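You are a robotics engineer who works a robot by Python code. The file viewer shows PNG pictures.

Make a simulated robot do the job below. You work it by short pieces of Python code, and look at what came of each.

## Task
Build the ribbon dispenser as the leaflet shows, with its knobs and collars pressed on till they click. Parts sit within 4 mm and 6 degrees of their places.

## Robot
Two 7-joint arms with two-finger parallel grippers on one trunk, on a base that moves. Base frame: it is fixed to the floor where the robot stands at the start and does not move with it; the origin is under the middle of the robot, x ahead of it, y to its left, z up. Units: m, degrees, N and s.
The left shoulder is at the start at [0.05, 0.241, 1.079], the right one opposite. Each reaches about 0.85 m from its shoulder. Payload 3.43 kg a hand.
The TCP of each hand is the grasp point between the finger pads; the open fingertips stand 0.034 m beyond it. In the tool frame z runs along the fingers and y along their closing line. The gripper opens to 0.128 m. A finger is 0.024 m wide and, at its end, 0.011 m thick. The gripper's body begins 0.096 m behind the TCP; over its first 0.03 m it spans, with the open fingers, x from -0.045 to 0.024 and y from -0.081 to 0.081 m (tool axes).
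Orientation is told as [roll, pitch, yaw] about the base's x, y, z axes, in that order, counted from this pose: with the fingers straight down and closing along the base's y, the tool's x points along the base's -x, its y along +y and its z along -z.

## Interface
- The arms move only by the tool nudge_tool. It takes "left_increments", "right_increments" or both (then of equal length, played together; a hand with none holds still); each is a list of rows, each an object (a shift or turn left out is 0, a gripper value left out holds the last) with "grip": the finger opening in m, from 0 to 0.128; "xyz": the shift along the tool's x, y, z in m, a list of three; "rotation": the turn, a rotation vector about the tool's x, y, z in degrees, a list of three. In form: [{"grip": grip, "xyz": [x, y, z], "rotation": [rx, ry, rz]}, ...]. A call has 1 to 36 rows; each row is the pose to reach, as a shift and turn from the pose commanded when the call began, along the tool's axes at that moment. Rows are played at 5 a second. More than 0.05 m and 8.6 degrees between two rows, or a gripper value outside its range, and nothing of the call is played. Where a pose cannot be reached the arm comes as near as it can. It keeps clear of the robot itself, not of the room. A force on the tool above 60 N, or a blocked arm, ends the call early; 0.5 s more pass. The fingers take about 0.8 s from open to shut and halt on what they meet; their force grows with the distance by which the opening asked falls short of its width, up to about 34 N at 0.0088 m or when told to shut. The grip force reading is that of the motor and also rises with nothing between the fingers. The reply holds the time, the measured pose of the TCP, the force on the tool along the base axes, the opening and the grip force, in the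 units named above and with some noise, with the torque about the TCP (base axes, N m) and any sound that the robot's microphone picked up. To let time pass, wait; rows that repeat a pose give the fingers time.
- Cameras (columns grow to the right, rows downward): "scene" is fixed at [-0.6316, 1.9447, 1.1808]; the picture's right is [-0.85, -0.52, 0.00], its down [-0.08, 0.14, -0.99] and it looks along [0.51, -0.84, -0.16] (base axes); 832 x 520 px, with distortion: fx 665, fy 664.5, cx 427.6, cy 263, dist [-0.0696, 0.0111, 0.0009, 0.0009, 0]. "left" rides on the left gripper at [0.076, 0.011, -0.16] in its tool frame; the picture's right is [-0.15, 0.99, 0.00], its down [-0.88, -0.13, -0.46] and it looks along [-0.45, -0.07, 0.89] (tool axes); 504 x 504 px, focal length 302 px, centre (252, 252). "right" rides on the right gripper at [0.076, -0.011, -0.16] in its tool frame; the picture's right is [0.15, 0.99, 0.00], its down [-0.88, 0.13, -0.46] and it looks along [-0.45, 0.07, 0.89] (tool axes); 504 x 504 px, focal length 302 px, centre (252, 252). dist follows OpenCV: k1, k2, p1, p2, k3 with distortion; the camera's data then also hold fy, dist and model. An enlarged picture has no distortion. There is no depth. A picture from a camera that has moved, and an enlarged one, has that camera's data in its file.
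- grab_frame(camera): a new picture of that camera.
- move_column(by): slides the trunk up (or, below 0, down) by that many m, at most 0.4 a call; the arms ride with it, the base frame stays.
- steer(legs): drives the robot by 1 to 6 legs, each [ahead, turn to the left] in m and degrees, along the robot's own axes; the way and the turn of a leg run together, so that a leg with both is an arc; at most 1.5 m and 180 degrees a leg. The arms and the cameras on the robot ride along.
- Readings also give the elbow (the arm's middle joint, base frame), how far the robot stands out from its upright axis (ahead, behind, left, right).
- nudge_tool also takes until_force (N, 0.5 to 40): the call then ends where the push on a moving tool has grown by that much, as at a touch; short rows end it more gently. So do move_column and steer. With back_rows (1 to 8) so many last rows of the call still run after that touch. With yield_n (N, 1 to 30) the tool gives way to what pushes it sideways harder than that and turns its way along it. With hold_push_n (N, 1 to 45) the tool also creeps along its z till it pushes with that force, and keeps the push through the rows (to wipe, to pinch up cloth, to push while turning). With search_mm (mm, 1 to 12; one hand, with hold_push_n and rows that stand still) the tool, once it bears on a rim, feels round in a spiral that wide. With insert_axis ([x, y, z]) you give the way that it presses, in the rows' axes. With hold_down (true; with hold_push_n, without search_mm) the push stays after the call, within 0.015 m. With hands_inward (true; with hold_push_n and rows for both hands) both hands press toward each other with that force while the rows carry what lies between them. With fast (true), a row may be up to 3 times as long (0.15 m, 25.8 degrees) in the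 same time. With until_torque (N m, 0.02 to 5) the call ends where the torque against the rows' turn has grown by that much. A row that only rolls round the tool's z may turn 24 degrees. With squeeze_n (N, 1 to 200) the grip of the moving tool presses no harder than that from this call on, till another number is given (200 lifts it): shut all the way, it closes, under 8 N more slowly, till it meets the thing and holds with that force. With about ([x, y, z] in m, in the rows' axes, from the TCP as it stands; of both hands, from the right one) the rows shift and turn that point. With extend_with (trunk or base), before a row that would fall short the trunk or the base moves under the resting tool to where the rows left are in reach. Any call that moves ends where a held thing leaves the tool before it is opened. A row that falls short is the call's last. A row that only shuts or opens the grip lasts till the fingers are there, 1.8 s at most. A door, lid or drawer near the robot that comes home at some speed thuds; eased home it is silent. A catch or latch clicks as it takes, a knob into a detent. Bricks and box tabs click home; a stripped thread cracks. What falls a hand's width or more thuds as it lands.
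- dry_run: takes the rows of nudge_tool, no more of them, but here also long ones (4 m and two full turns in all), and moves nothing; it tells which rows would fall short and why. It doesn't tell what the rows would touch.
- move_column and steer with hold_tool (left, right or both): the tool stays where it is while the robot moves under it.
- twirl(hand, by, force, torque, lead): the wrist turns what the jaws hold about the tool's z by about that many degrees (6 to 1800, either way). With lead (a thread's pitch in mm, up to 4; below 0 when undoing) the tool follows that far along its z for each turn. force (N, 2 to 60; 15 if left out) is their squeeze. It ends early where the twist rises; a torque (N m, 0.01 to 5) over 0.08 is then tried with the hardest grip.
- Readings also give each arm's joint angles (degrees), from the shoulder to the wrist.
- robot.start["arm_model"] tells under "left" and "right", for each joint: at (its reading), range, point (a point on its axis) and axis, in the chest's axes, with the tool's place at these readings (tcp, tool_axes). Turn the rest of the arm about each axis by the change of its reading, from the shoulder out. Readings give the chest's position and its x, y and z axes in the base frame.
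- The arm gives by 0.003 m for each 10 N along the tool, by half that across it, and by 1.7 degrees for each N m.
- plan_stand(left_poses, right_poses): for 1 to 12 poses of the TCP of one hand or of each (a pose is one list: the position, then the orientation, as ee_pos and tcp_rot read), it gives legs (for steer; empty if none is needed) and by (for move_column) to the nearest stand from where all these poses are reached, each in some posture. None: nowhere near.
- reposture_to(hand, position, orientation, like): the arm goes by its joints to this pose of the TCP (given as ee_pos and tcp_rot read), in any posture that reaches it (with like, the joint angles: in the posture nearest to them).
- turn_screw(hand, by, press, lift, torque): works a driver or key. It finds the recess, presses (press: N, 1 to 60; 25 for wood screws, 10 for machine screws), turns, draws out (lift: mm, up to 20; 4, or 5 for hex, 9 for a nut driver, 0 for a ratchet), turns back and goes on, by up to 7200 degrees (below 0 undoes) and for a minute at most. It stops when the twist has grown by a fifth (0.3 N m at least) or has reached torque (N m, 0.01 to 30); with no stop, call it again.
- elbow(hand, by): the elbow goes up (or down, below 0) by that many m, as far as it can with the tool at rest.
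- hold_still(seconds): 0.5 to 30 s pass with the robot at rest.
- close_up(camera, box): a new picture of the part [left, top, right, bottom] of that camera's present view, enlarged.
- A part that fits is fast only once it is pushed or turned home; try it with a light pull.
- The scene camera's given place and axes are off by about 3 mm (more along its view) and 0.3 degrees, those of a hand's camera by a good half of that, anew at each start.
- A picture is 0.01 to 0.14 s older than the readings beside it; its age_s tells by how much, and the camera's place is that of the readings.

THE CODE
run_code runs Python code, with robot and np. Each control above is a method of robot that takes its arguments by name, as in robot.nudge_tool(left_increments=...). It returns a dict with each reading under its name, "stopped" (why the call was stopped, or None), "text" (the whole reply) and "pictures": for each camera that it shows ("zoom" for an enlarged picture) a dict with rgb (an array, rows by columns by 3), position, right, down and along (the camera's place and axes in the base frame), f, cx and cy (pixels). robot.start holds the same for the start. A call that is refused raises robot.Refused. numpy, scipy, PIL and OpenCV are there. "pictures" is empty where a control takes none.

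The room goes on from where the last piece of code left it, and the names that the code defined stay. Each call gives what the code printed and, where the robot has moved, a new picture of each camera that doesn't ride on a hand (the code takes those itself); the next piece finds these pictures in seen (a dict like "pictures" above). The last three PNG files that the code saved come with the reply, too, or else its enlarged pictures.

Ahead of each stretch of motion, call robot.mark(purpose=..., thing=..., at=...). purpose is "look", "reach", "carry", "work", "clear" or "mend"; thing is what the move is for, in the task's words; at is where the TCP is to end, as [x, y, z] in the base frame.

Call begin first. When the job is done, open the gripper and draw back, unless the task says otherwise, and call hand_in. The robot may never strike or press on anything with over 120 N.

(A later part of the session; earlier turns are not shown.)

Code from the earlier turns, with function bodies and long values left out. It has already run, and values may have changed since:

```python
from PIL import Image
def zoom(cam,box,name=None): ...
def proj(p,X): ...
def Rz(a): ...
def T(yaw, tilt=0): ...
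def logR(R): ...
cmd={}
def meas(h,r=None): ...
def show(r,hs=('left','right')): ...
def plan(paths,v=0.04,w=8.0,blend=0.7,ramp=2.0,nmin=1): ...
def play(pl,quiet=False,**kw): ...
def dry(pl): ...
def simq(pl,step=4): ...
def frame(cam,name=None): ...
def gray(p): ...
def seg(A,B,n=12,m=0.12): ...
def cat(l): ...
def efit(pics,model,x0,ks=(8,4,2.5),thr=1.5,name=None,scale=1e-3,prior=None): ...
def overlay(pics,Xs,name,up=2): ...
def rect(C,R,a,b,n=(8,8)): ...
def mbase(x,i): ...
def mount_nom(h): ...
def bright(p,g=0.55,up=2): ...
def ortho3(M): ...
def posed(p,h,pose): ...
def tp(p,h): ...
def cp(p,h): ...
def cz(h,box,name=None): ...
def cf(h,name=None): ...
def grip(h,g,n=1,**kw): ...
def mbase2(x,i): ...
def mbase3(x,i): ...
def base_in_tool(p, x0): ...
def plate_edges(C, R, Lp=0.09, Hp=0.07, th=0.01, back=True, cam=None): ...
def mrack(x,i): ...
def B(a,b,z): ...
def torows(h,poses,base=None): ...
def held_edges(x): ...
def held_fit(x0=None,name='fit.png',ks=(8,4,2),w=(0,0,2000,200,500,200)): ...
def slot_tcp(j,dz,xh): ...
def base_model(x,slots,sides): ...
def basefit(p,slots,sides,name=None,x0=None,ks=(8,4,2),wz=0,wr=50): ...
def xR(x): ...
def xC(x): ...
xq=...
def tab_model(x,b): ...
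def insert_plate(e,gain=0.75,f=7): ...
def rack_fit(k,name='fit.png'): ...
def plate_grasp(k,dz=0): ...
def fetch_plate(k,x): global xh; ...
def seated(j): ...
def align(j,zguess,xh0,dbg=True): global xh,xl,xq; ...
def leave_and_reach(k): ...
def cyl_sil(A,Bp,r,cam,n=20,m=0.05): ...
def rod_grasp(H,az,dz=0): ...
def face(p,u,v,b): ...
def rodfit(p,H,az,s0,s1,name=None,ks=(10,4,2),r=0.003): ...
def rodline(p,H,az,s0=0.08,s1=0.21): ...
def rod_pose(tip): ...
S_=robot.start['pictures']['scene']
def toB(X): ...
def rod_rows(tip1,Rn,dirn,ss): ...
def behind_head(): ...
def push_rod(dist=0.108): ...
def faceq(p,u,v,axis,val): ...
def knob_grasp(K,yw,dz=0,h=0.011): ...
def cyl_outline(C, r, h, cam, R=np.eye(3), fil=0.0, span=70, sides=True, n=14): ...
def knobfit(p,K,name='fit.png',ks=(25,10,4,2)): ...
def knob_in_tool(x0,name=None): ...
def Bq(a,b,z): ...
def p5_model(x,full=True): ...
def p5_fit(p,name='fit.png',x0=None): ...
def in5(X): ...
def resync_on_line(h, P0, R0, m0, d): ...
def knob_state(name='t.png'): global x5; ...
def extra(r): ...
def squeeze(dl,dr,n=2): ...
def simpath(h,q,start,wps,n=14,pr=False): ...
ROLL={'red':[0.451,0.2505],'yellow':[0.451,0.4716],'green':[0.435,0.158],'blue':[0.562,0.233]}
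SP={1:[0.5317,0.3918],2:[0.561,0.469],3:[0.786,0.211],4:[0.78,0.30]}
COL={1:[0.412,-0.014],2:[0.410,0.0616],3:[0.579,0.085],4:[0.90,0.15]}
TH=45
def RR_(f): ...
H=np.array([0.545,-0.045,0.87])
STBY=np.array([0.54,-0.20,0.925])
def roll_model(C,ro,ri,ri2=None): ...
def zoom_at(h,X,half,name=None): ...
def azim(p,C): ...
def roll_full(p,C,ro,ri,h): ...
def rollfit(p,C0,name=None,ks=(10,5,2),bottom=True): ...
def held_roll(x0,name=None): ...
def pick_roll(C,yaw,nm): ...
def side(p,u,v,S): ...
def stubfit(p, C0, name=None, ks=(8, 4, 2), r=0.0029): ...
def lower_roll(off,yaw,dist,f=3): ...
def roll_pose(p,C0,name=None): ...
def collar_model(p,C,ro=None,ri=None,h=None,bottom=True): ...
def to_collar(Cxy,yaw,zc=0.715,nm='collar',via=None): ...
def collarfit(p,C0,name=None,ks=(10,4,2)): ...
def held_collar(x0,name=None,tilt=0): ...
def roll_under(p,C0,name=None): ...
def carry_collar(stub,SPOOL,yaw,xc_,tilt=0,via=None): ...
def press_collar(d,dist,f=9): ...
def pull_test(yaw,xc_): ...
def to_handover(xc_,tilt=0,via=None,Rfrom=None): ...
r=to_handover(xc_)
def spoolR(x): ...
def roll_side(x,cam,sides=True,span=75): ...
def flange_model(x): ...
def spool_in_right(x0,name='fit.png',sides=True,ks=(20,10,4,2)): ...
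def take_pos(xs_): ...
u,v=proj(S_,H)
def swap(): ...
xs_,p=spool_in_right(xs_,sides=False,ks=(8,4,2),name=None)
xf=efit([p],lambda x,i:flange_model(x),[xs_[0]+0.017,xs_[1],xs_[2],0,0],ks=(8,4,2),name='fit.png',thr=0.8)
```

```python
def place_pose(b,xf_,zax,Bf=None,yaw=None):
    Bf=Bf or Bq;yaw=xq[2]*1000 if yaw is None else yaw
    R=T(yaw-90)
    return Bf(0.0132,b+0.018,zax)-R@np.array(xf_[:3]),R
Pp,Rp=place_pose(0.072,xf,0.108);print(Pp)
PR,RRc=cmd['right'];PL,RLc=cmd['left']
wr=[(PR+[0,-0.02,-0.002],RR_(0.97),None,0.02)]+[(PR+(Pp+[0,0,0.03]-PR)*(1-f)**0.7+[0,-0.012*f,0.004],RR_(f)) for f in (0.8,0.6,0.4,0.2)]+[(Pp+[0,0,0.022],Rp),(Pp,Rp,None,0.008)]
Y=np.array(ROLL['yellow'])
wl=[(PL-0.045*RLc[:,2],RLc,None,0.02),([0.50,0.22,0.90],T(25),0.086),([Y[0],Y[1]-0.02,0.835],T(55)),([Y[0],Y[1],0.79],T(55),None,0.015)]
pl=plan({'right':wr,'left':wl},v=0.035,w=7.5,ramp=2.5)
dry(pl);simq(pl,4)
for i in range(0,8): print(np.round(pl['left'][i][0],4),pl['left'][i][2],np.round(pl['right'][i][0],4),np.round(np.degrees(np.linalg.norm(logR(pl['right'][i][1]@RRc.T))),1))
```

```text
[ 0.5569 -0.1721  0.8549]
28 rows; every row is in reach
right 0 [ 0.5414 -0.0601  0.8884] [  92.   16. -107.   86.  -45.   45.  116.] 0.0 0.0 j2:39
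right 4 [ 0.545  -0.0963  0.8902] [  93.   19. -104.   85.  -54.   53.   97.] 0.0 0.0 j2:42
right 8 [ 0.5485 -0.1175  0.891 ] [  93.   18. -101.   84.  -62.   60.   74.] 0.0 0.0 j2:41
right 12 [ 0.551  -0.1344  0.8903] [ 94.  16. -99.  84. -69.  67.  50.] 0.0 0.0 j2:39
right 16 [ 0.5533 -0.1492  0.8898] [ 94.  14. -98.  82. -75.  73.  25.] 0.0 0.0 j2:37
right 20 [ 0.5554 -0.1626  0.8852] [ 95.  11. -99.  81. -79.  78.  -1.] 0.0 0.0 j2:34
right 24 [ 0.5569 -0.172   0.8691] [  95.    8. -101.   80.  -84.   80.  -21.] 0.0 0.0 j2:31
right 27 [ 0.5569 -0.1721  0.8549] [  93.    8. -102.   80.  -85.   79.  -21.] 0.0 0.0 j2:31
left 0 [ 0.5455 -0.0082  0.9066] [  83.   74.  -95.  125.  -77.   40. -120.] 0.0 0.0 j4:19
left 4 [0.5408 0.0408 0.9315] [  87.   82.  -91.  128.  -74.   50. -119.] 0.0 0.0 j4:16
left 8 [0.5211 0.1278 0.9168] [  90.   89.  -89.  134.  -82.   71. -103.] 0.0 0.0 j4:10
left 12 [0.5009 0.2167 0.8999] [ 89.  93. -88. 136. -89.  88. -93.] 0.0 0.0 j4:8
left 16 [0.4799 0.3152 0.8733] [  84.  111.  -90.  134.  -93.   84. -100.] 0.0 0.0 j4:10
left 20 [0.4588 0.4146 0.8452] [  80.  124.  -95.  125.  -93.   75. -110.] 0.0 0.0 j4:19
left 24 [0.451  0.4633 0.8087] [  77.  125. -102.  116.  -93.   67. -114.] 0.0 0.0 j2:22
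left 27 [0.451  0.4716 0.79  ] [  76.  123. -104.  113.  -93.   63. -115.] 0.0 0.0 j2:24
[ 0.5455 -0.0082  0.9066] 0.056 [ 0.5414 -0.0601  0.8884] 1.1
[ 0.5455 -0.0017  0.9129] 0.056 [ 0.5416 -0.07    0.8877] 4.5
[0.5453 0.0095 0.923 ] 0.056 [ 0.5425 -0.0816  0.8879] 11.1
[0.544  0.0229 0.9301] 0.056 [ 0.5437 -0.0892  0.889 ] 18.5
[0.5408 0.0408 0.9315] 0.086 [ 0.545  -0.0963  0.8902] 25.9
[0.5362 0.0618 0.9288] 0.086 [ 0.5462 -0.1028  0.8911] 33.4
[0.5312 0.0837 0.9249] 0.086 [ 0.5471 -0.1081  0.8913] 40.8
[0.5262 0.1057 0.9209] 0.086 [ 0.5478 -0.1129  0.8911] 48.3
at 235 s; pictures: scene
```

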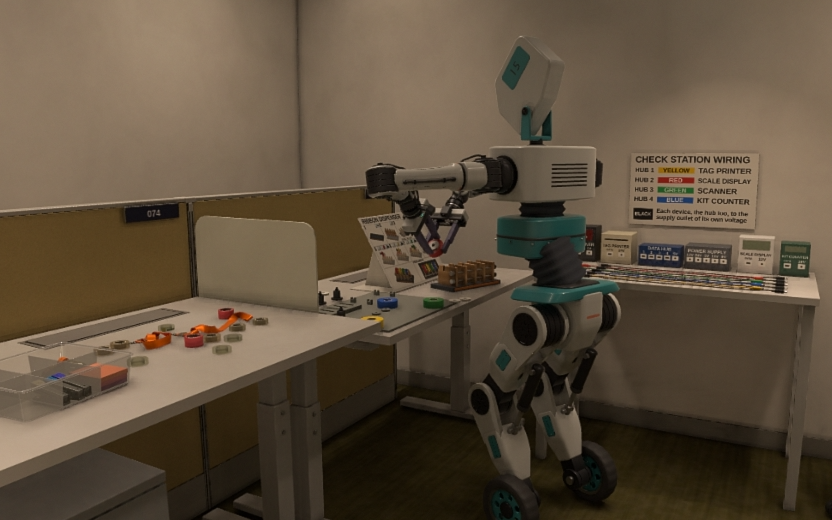

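```python
robot.mark(purpose='carry',thing='red spool',at=[float(v) for v in Pp-[0,0,0.0545]])
r=play(pl)
pr=cf('right','r.png')
pz=cz('right',[150,110,360,320],'z.png')
zs=zoom('scene',[425,240,505,300],'s.png')
```

```text
t 241.2 stopped: None
  right P [ 0.5585 -0.1727  0.8528] rot [0.1, -0.1, -107.6] dP(mm) [ 1.6 -0.6 -2.1] dR [-0.13 -0.07 -0.17] F [0.3, 0.4, -1.5] Tq [0.01, -0.01, 0.02] gap 0.0649 gf 33.7 q [  97    7 -107   79  -80   76  -22]
  left P [0.4515 0.4719 0.7914] rot [0.3, 0.0, 54.9] dP(mm) [0.5 0.3 1.4] dR [ 0.17  0.25 -0.1 ] F [-0.7, 0.0, 0.8] Tq [-0.01, 0.0, 0.01] gap 0.0865 gf 0.0 q [  89  126 -109  114  -98   71 -116]
  chest [0.1096, -0.0194, 1.1309] [0.1091, -0.018, -19.6] ["left joints allow a turn about the tool's z of: [50.0, -290.0]", "right joints allow a turn about the tool's z of: [200.0, -150.0]"]
at 241 s; pictures: scene, r.png, z.png, s.png
```

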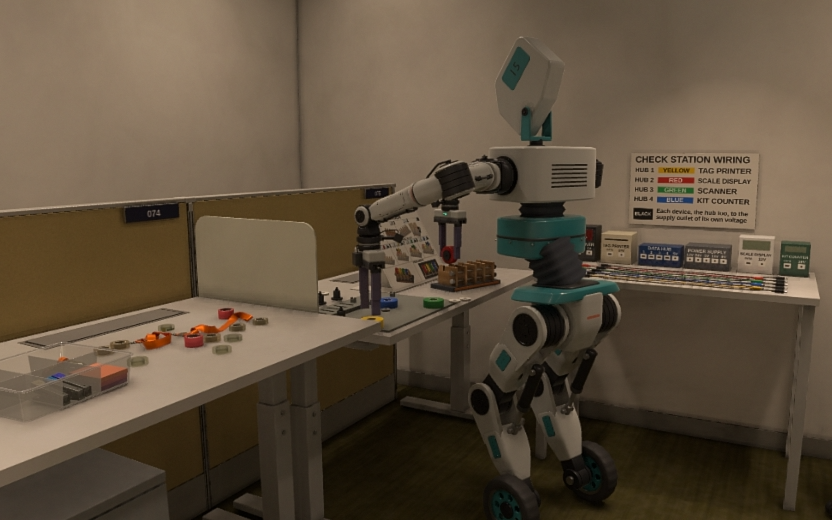

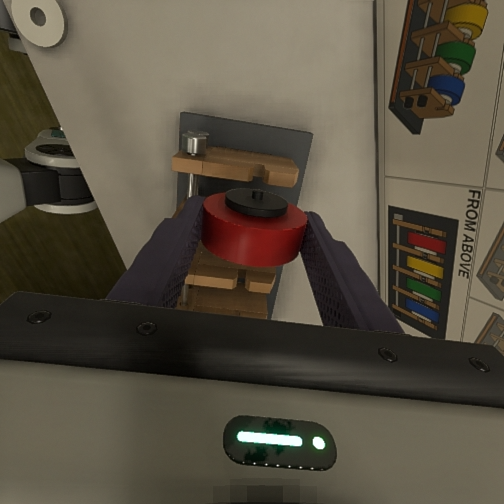

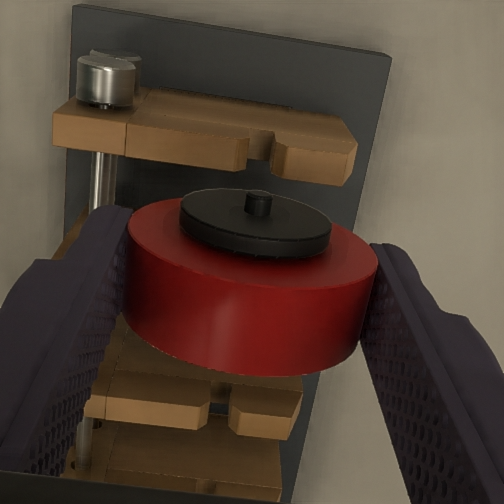

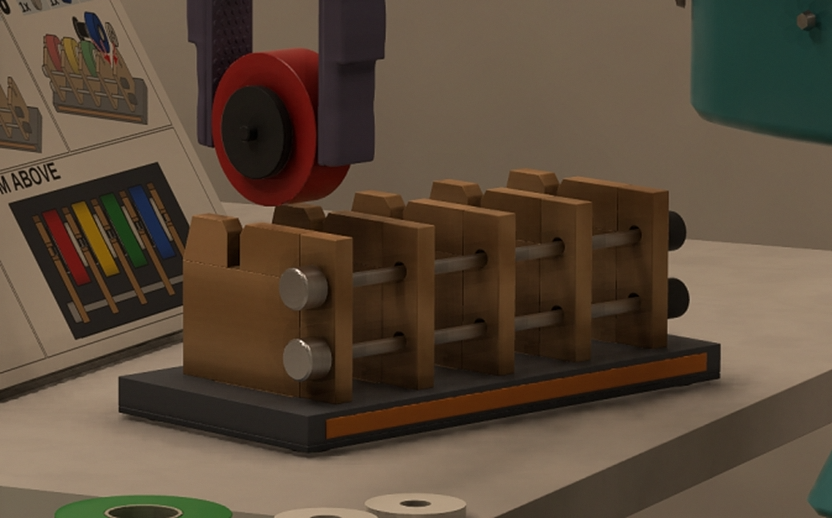

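```python
def tops_model(x,parts,ends=True):
    R=xR(x);C=xC(x);f=lambda a,b,z=0.07:C+R@[a,b,z]
    E=[]
    for j,a0 in parts:
        b=0.096-0.048*j
        for s in (0.005,-0.005):
            E+=[seg(f(a0,b+s),f(0.006,b+s),10),seg(f(0.0204,b+s),f(0.039,b+s),6)]
        E+=[seg(f(0.0062,b-.005),f(0.0062,b+.005),4,0.25),seg(f(0.0202,b-.005),f(0.0202,b+.005),4,0.25)]
        if a0<-0.049: E+=[seg(f(-0.0498,b-.005),f(-0.0498,b+.005),4,0.2)]
    if ends: E+=[seg(f(-0.06,0.125,0),f(0.06,0.125,0),14),seg(f(0.06,0.125,0),f(0.06,0.03,0),12)]
    return cat(E)
overlay([pz],[tops_model(xq,[(0,-0.0498),(2,-0.035)])[0]],'a.png')
x0=np.array(xq)
xb=efit([pz],lambda x,i:tops_model(x,[(0,-0.0498),(2,-0.035)]),x0,ks=(14,8,4,2),name='fit.png',prior=lambda x:np.array([x[4]*300,x[5]*300]))
```

```text
fit [ 0.5234 -0.2351 -0.0175  0.7244  0.001   0.0005] n 110 med|res|px 0.25
at 241 s; pictures: a.png, fit.png
```

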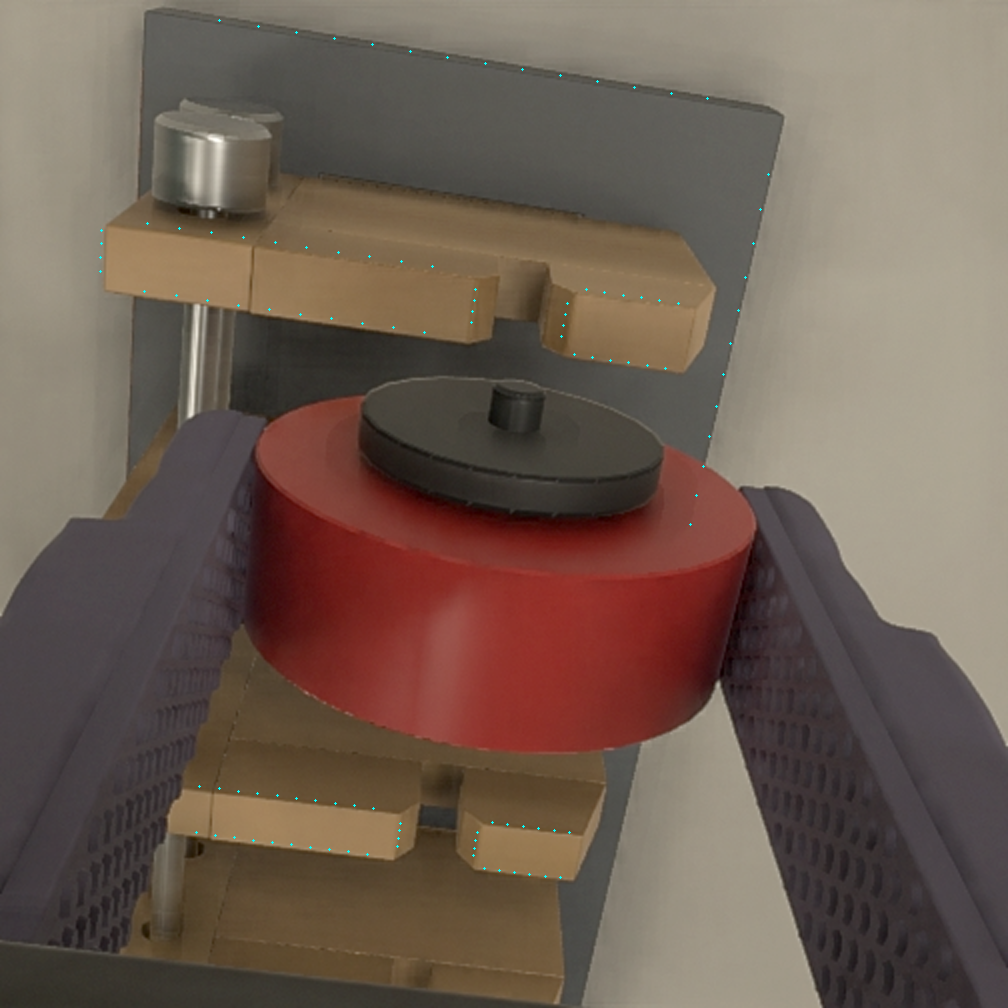

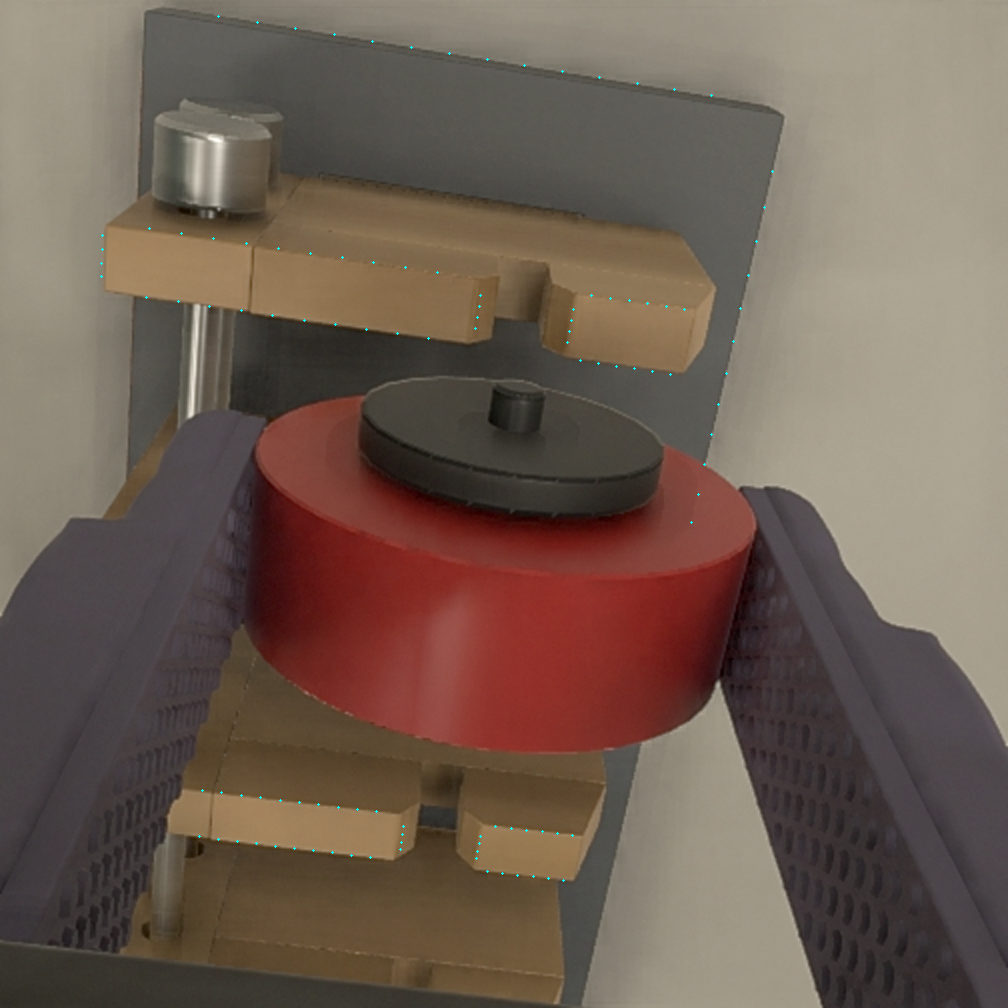

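```python
def flange_in_hand(x0,name='fit.png',ks=(10,4,2)):
    p=tp(zoom('right',[190,155,325,290]),'right')
    x=efit([p],lambda x,i:flange_model(x),x0,ks=ks,name=name,prior=lambda x:np.array([x[3]*300,x[4]*300]))
    return x,p
xf1,p=flange_in_hand(xf,'a.png')
xs1=efit([p],lambda x,i:roll_side(x,p['position'],True),[0.0004,0.0002,0.0235,0,0],ks=(8,4,2),name='fit.png')
def Bx(x): return lambda a,b,z: xC(x)+xR(x)@[a,b,z]
P,R=cmd['right']
print('flange in base',xR(xb).T@(P+R@xf1[:3]-xC(xb))*1000)
Pn,Rn=place_pose(0.072,xf1,0.07,Bx(xb),xb[2]*1000);print((Pn-P)*1000)
```

```text
fit [ 0.019  -0.0002  0.0227  0.0004  0.0012] n 74 med|res|px 0.36
fit [0.0003 0.0001 0.0238 0.0002 0.    ] n 76 med|res|px 0.39
flange in base [ 11.8006  91.0098 106.3455]
[  0.8805  -0.6992 -36.3682]
at 241 s; pictures: a.png, fit.png
```

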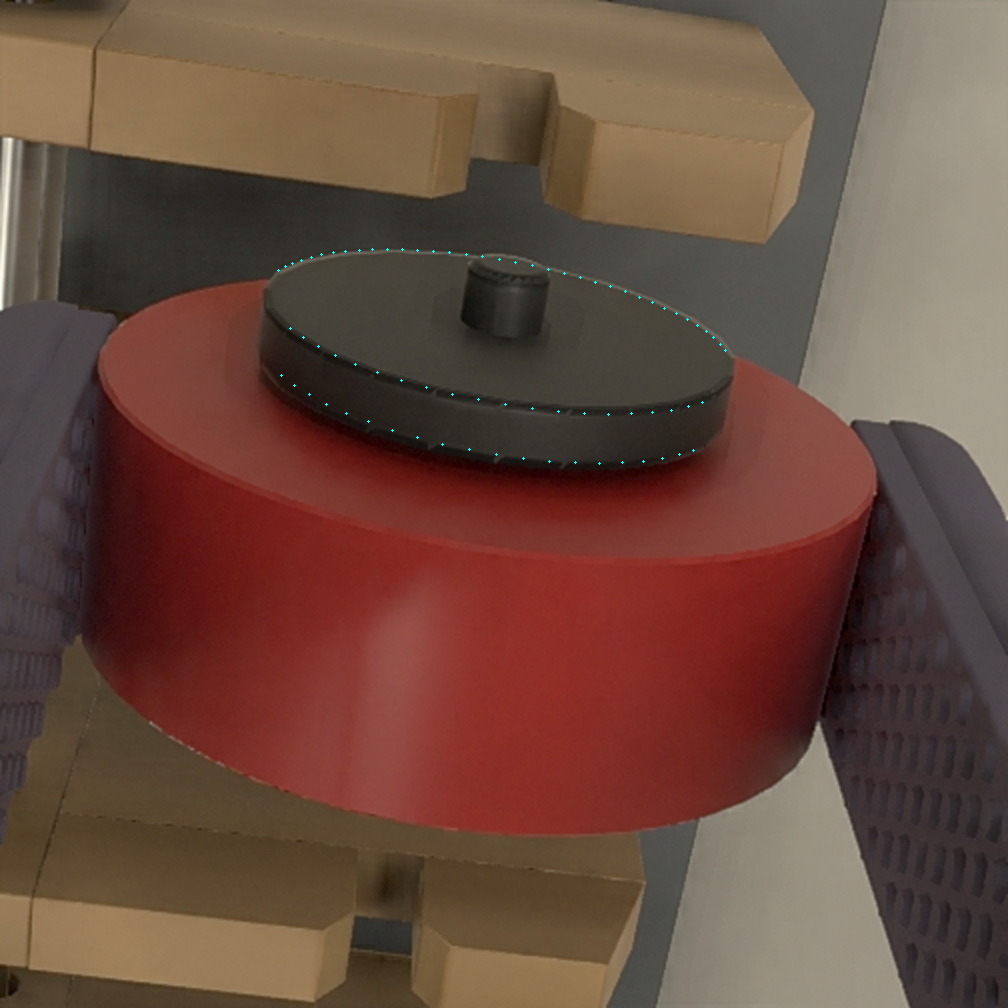

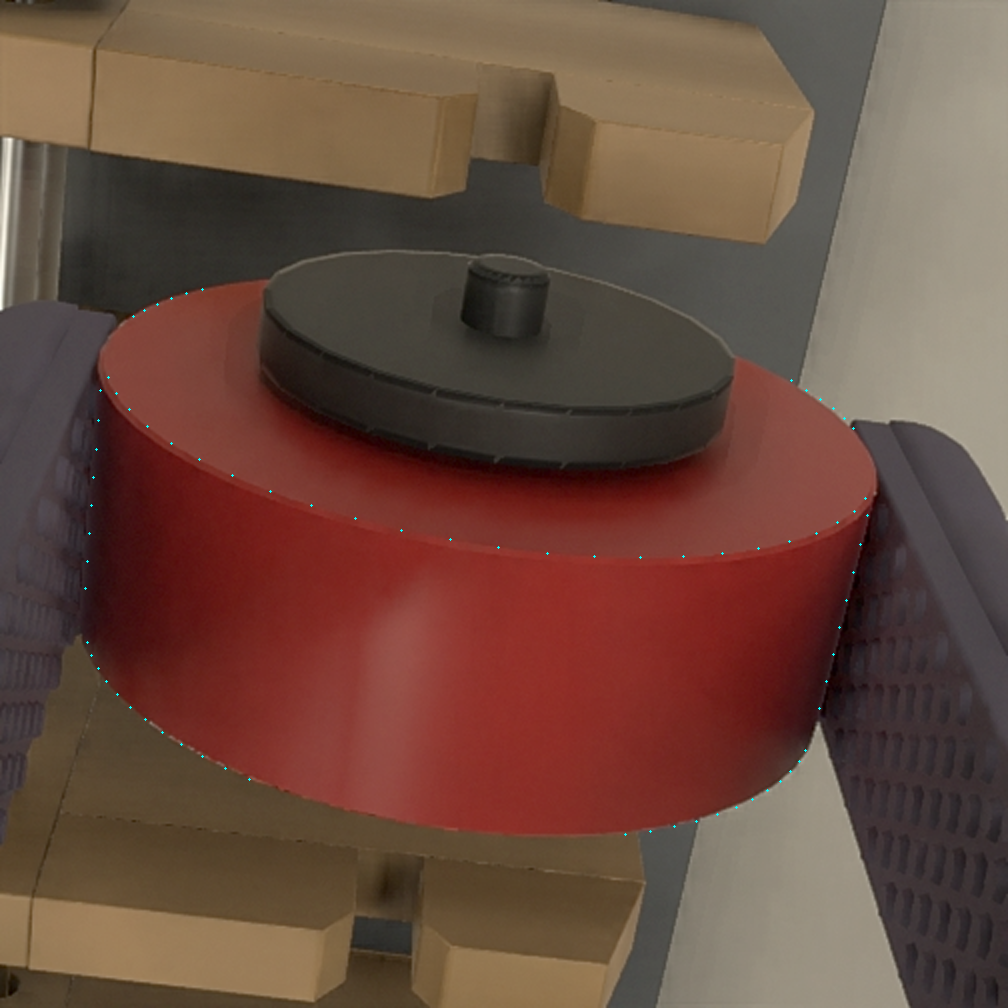

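```python
xfa=np.array([0.0185,-0.0001,0.0243])
Pn,Rn=place_pose(0.0724,xfa,0.093,Bx(xb),xb[2]*1000);print((Pn-P)*1000)
r=play(plan({'right':[(Pn,Rn)]},v=0.006),until_force=3)
pz=cz('right',[170,130,340,310],'z.png')
xb2=efit([pz],lambda x,i:tops_model(x,[(0,-0.0498),(2,-0.035)],False),xb,ks=(14,8,4,2),name='fit.png',prior=lambda x:np.array([x[4]*3000,x[5]*3000]))
P,R=cmd['right'];print('flange in base',xR(xb2).T@(P+R@xfa-xC(xb2))*1000)
zs=zoom('scene',[432,248,472,283],'s.png')
```

```text
[  1.0967  -0.1971 -11.7719]
t 242.3 stopped: None
  right P [ 0.5605 -0.1738  0.8416] rot [0.1, -0.1, -107.6] dP(mm) [ 2.5 -1.5 -1.5] dR [-0.13 -0.07 -0.08] F [0.2, 0.4, -0.5] Tq [-0.02, 0.02, 0.01] gap 0.0649 gf 34.0 q [  95    7 -107   79  -81   75  -22]
  chest [0.1096, -0.0194, 1.1309] [0.1091, -0.018, -19.6] ["right joints allow a turn about the tool's z of: [200.0, -150.0]"]
fit [ 0.5222 -0.2373 -0.0175  0.7235 -0.0004  0.0006] n 85 med|res|px 0.27
flange in base [13.4321 90.6023 96.0218]
at 242 s; pictures: scene, z.png, fit.png, s.png
```

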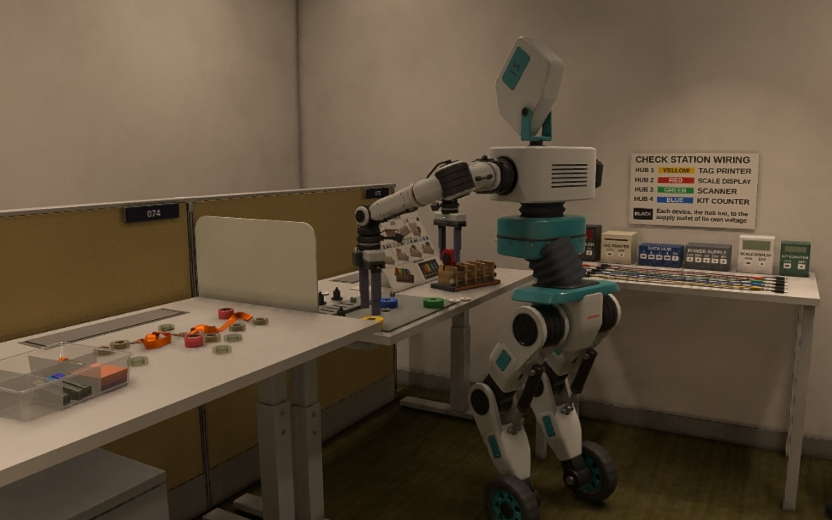

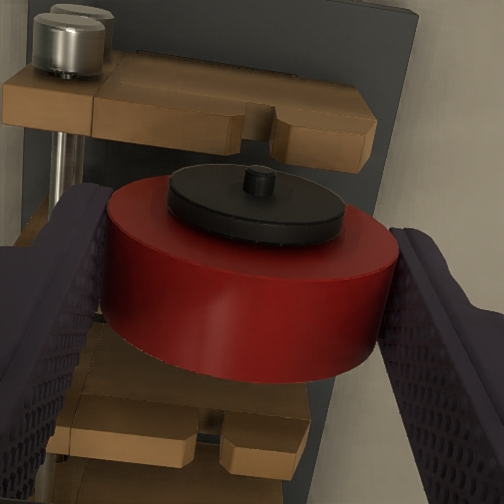

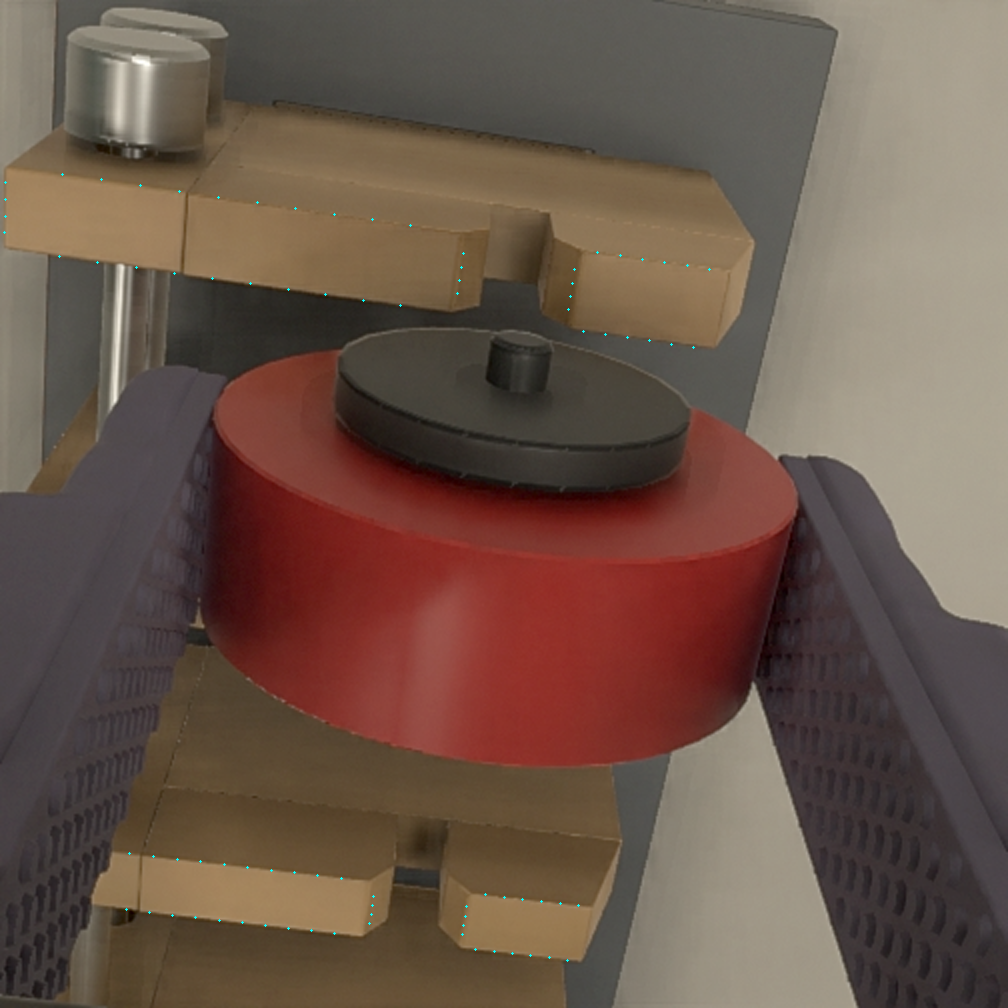

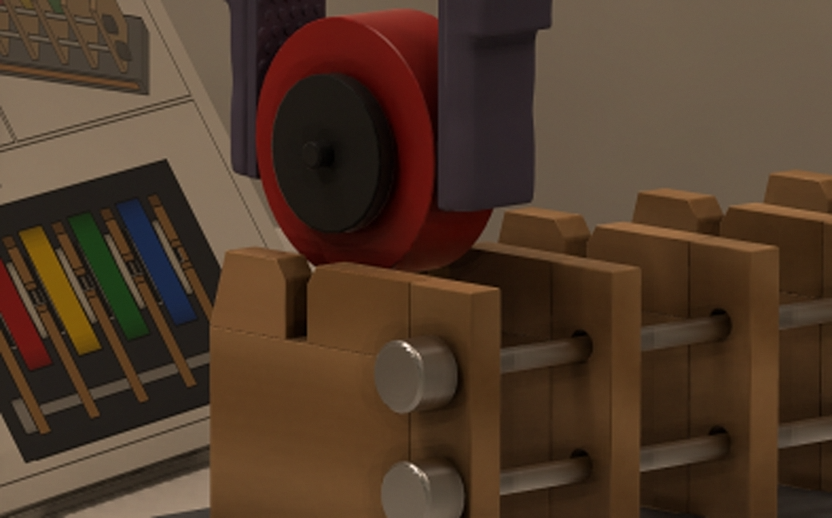

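```python
def lower_spool(d,dist,f=3):
    P,R=cmd['right'];z0_=meas('right')[0][2]
    zs=[0.0008,0.003,0.0055,0.008]+list(np.linspace(0.012,dist-0.004,7))+[dist-0.0015,dist,dist+0.0012]
    r=play({'right':[(P+d-[0,0,z],R,None) for z in zs]},until_force=f)
    s=z0_-meas('right')[0][2]
    if r['stopped']: cmd['right']=(P+d-[0,0,s],R)
    print('sank',s*1000,extra(r));return r
r=lower_spool(Rz(-17.5)@[-0.0002,-0.0003,0],0.0425)
pz=cz('right',[170,130,340,310],'z.png')
zs=zoom('scene',[432,255,482,295],'s.png')
```

```text
t 245.4 stopped: None
  right P [ 0.5597 -0.175   0.7985] rot [0.1, -0.1, -107.6] dP(mm) [ 2.  -2.5 -0.9] dR [-0.13 -0.07 -0.08] F [0.2, 0.4, -0.3] Tq [0.0, 0.01, -0.01] gap 0.0649 gf 33.5 q [  91    6 -110   77  -84   71  -22]
  chest [0.1096, -0.0194, 1.1309] [0.1091, -0.018, -19.6] ["right joints allow a turn about the tool's z of: [210.0, -150.0]"]
sank 43.10000000000003 []
at 245 s; pictures: scene, z.png, s.png
```

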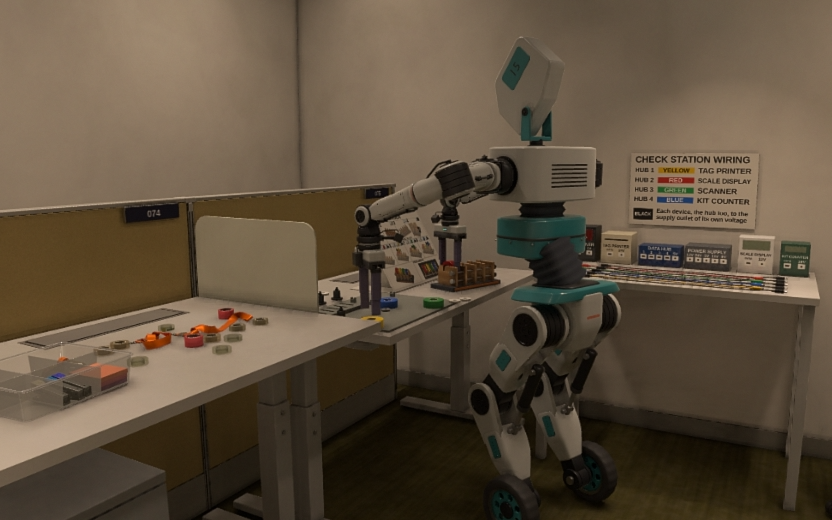

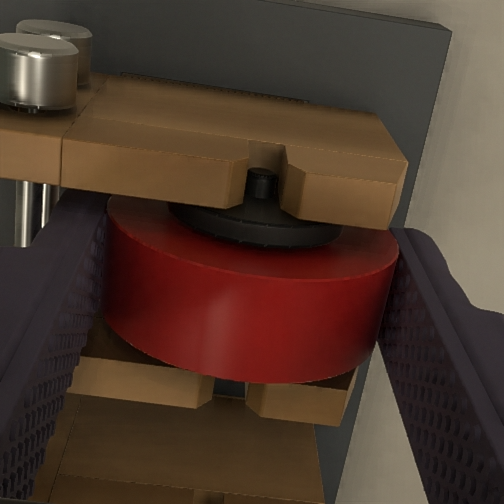

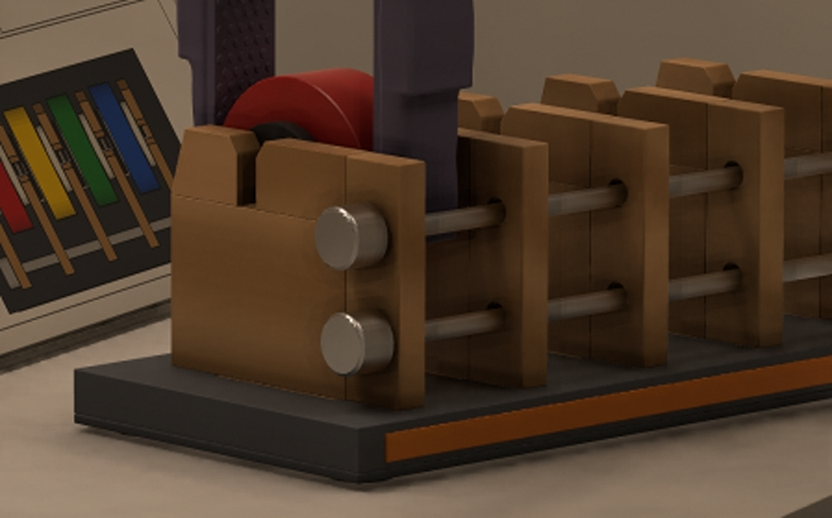

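```python
def tops_model2(x,parts):
    R=xR(x);C=xC(x);f=lambda a,b,z=0.07:C+R@[a,b,z]
    E=[]
    for j,ss,a0,a1 in parts:
        b=0.096-0.048*j
        for s in ss:
            E+=[seg(f(a0,b+s),f(a1,b+s),10),seg(f(0.0204,b+s),f(0.039,b+s),6)]
        if len(ss)==2:E+=[seg(f(0.0062,b-.005),f(0.0062,b+.005),4,0.25),seg(f(0.0202,b-.005),f(0.0202,b+.005),4,0.25),seg(f(0.0392,b-.005),f(0.0392,b+.005),4,0.25),seg(f(-0.0277,b-.005),f(-0.0277,b+.005),4,0.25)]
    return cat(E)
xb3=efit([pz],lambda x,i:tops_model2(x,[(0,(.005,-.005),-0.038,0.006),(1,(-.005,),-0.022,0.006)]),xb2,ks=(14,8,4,2),name='fit.png',prior=lambda x:np.array([x[4]*3000,x[5]*3000]))
P,R=cmd['right'];print('flange in base',xR(xb3).T@(P+R@xfa-xC(xb3))*1000)
```

```text
fit [ 0.5278 -0.2349 -0.0166  0.7246  0.0015 -0.0015] n 64 med|res|px 0.3
flange in base [12.3743 88.116  47.9372]
at 245 s; pictures: fit.png
```

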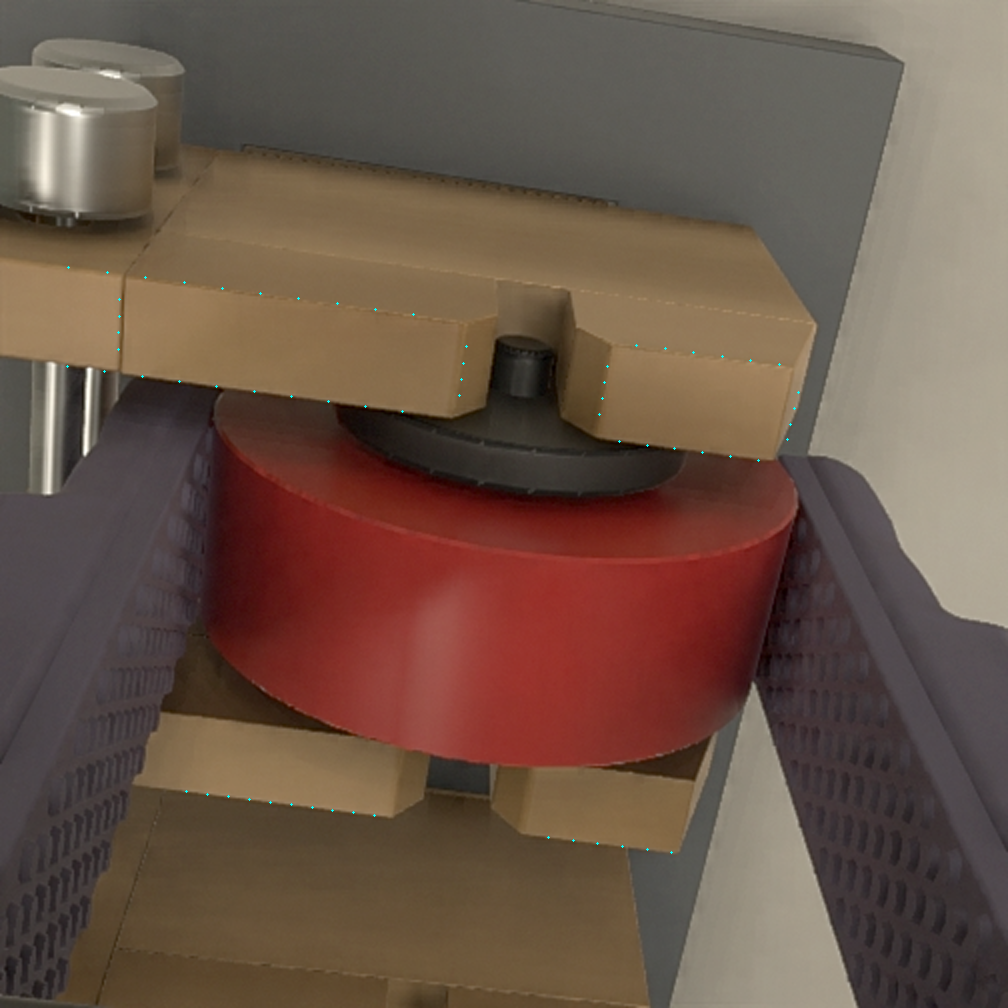

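```python
def release_spool():
    P,R=cmd['right']
    robot.mark(purpose='clear',thing='spool',at=[float(v) for v in STBY])
    r=grip('right',0.0715,quiet=True);print('F',r['right_force'],r['right_finger_gap'],extra(r))
    r=play(plan({'right':[(P+[0,0,0.05],R)]},v=0.014),until_force=4)
    return r
P,R=cmd['right']
robot.mark(purpose='clear',thing='red spool',at=[float(v) for v in STBY])
r=grip('right',0.0715,quiet=True);print('F',r['right_force'],r['right_finger_gap'],extra(r))
pz=cz('right',[170,130,340,310],'z.png')
zs=zoom('scene',[432,255,482,295],'s.png')
p=zoom_at('left',[Y[0],Y[1],0.7335],75)
Cy=rollfit(p,[Y[0],Y[1],0.7335],'fit.png',ks=(25,10,5,2))
```

```text
F [0.7, 0.1, 0.6] 0.0719 []
fit [0.449  0.4704 0.7341] n 102 med|res|px 0.27
at 246 s; pictures: scene, z.png, s.png, fit.png
```

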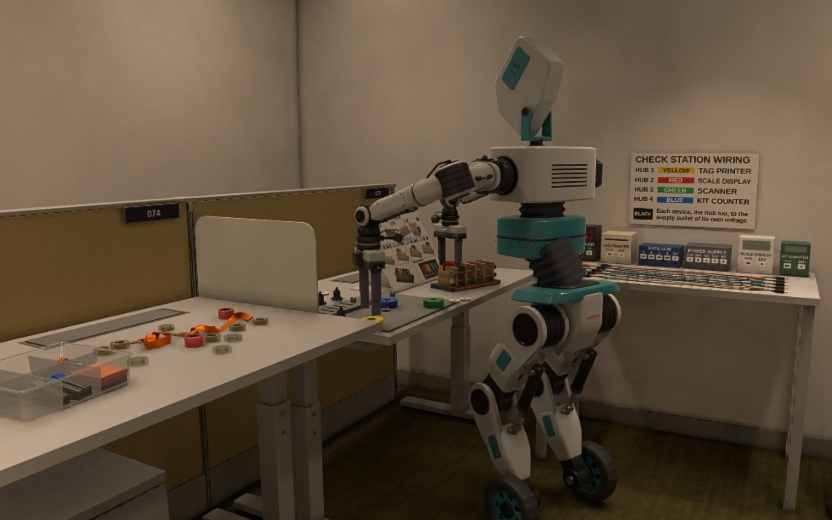

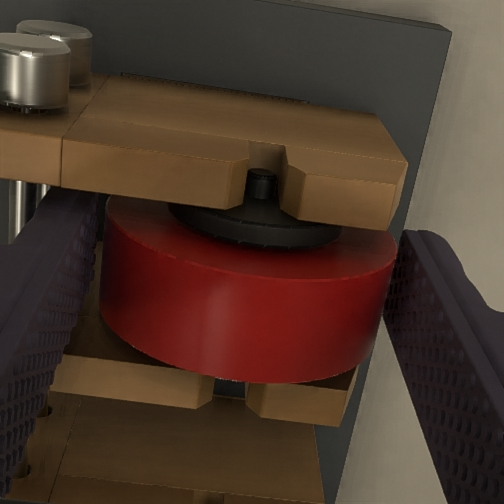

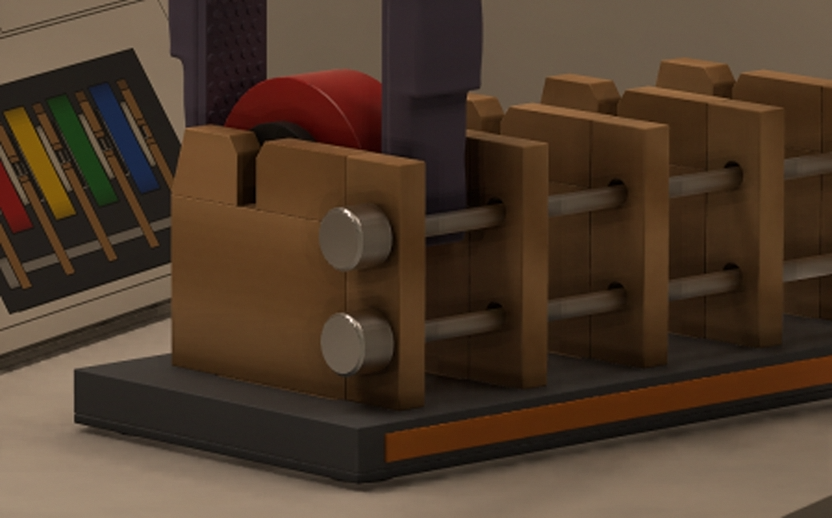

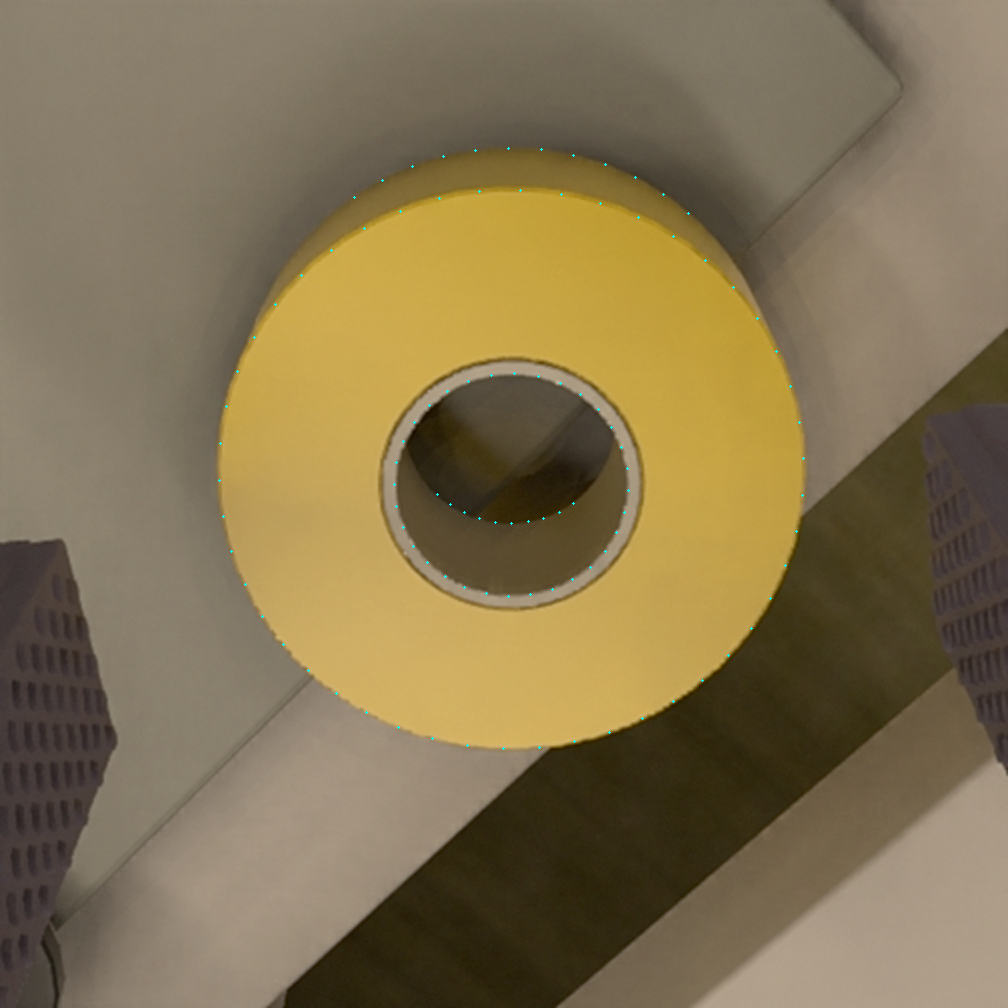

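```python
def right_away():
    P,R=cmd['right'];d=Rz(-17.5)@[0.001,0,0]
    top=P+d+[0,0,0.075]
    wr=[(P+d+[0,0,0.004],R,None,0.004),(P+d+[0,0,0.03],R,None,0.012),(top,R,None,0.02),(top+[0,0,0.012],R,None,0.02)]+[(top+[0,0,0.02]+(STBY-top-[0,0,0.02])*f,RR_(f),0.095) for f in (0.25,0.5,0.75,1)]
    pl=plan({'right':wr},v=0.035,w=7.5,blend=0.5)
    r=dry(pl)
    if 'every row is in reach' in r['text']: r=play(pl)
    return r
r=right_away()
zs=zoom('scene',[432,255,502,299],'s.png')
def pick_roll(C,yaw,nm,dz=0.0135):
    Pg=np.array([C[0],C[1],C[2]+dz])
    robot.mark(purpose='reach',thing=nm+' roll',at=[float(v) for v in Pg])
    r=play(plan({'left':[(Pg+[0,0,0.028],T(yaw)),(Pg,T(yaw))]},v=0.013),quiet=True)
    xr_=held_roll([0,0,-dz])
    if r['stopped'] or np.linalg.norm(r['left_force'])>3 or np.hypot(*xr_[:2])>0.003:
        show(r,['left']);held_roll(xr_,'fit.png');return None
    r=grip('left',0.0)
    return held_roll(xr_,'fit.png') if 0.062<r['left_finger_gap']<0.068 else None
if not r['stopped']: xr_=pick_roll(Cy,55,'yellow',0.019);print(xr_)
```

```text
31 rows; every row is in reach
t 252.9 stopped: None
  right P [ 0.5414 -0.2009  0.924 ] rot [-0.1, -45.0, 90.0] dP(mm) [ 1.4 -0.9 -1. ] dR [ 0.   -0.07 -0.07] F [-0.1, -1.4, 0.3] Tq [0.02, 0.02, 0.0] gap 0.0949 gf 0.0 q [  95   33 -105   84  -40   60  103]
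  chest [0.1096, -0.0194, 1.1313] [0.1091, -0.018, -19.6] ["right joints allow a turn about the tool's z of: [100.0, -290.0]"]
fit [ 0.0001  0.0007 -0.0183] n 80 med|res|px 0.37
t 255.5 stopped: None
  left P [0.4488 0.4711 0.7542] rot [0.4, -0.1, 55.1] dP(mm) [-0.2  0.7  1.1] dR [0.31 0.27 0.1 ] F [-0.8, -1.0, 0.1] Tq [0.04, 0.01, -0.03] gap 0.0644 gf 34.2 q [  89  123 -117  111 -100   64 -115]
  chest [0.1096, -0.0194, 1.1313] [0.1091, -0.018, -19.6] ["left joints allow a turn about the tool's z of: [50.0, -300.0]"]
fit [ 0.0001 -0.0002 -0.0185] n 80 med|res|px 0.33
[ 0.0001 -0.0002 -0.0185]
at 256 s; pictures: scene, s.png, fit.png
```

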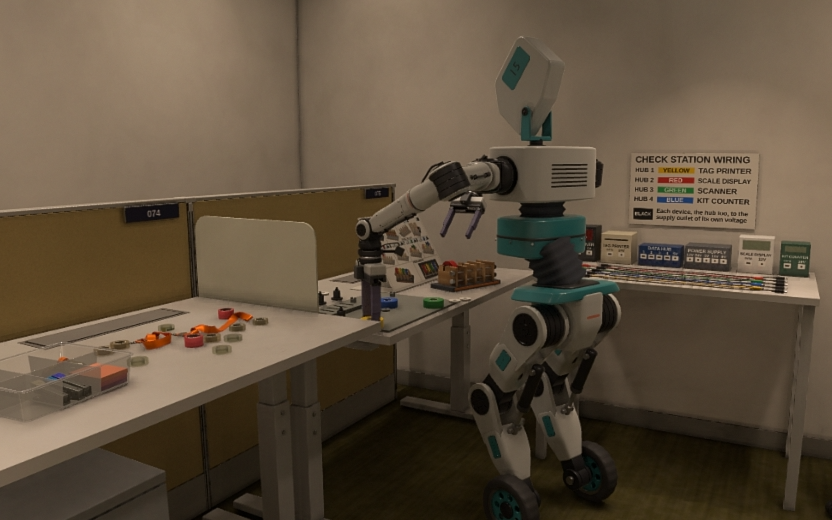

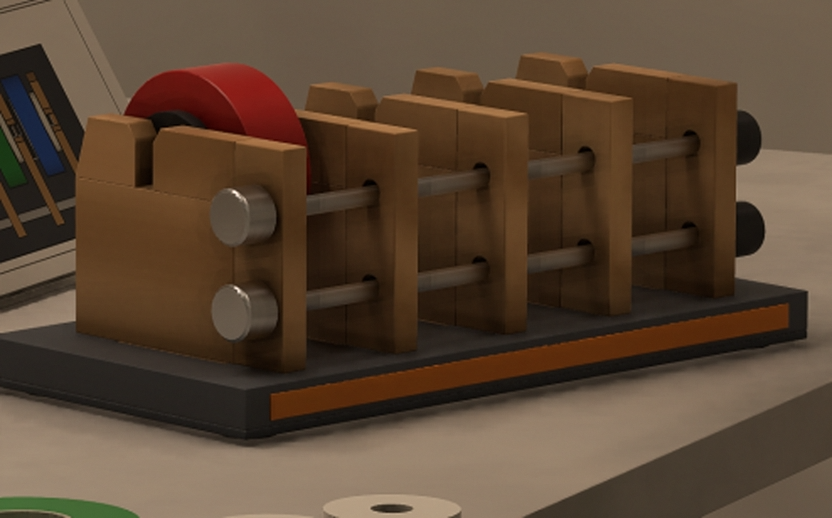

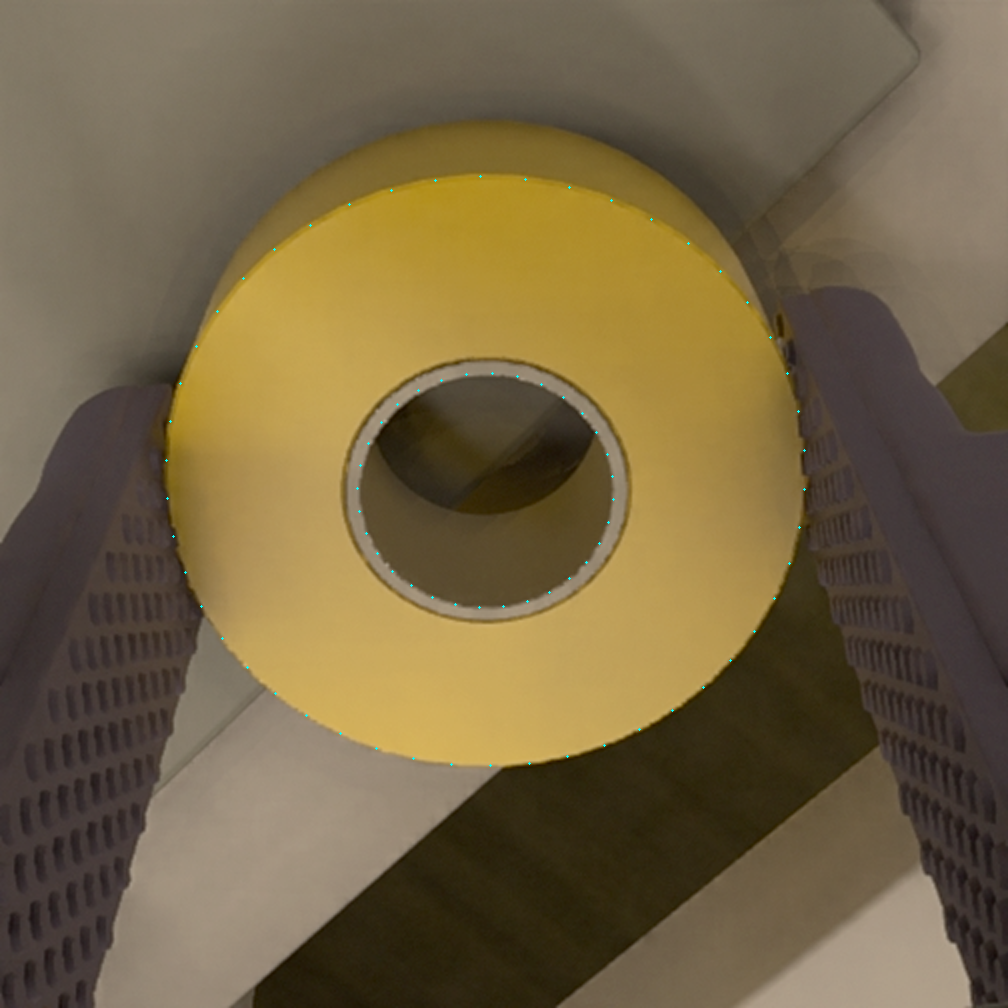

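```python
pf=cf('left','l.png');print(proj(pf,[0.561,0.469,0.745]))
p=zoom_at('left',[0.561,0.469,0.735],50,'z.png')
Image.fromarray(bright(p)).save('z.png')
zs=zoom('scene',[335,285,395,325],'s.png')
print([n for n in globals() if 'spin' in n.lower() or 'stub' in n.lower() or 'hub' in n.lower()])
```

```text
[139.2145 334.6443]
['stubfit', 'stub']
at 256 s; pictures: l.png, z.png, s.png
```

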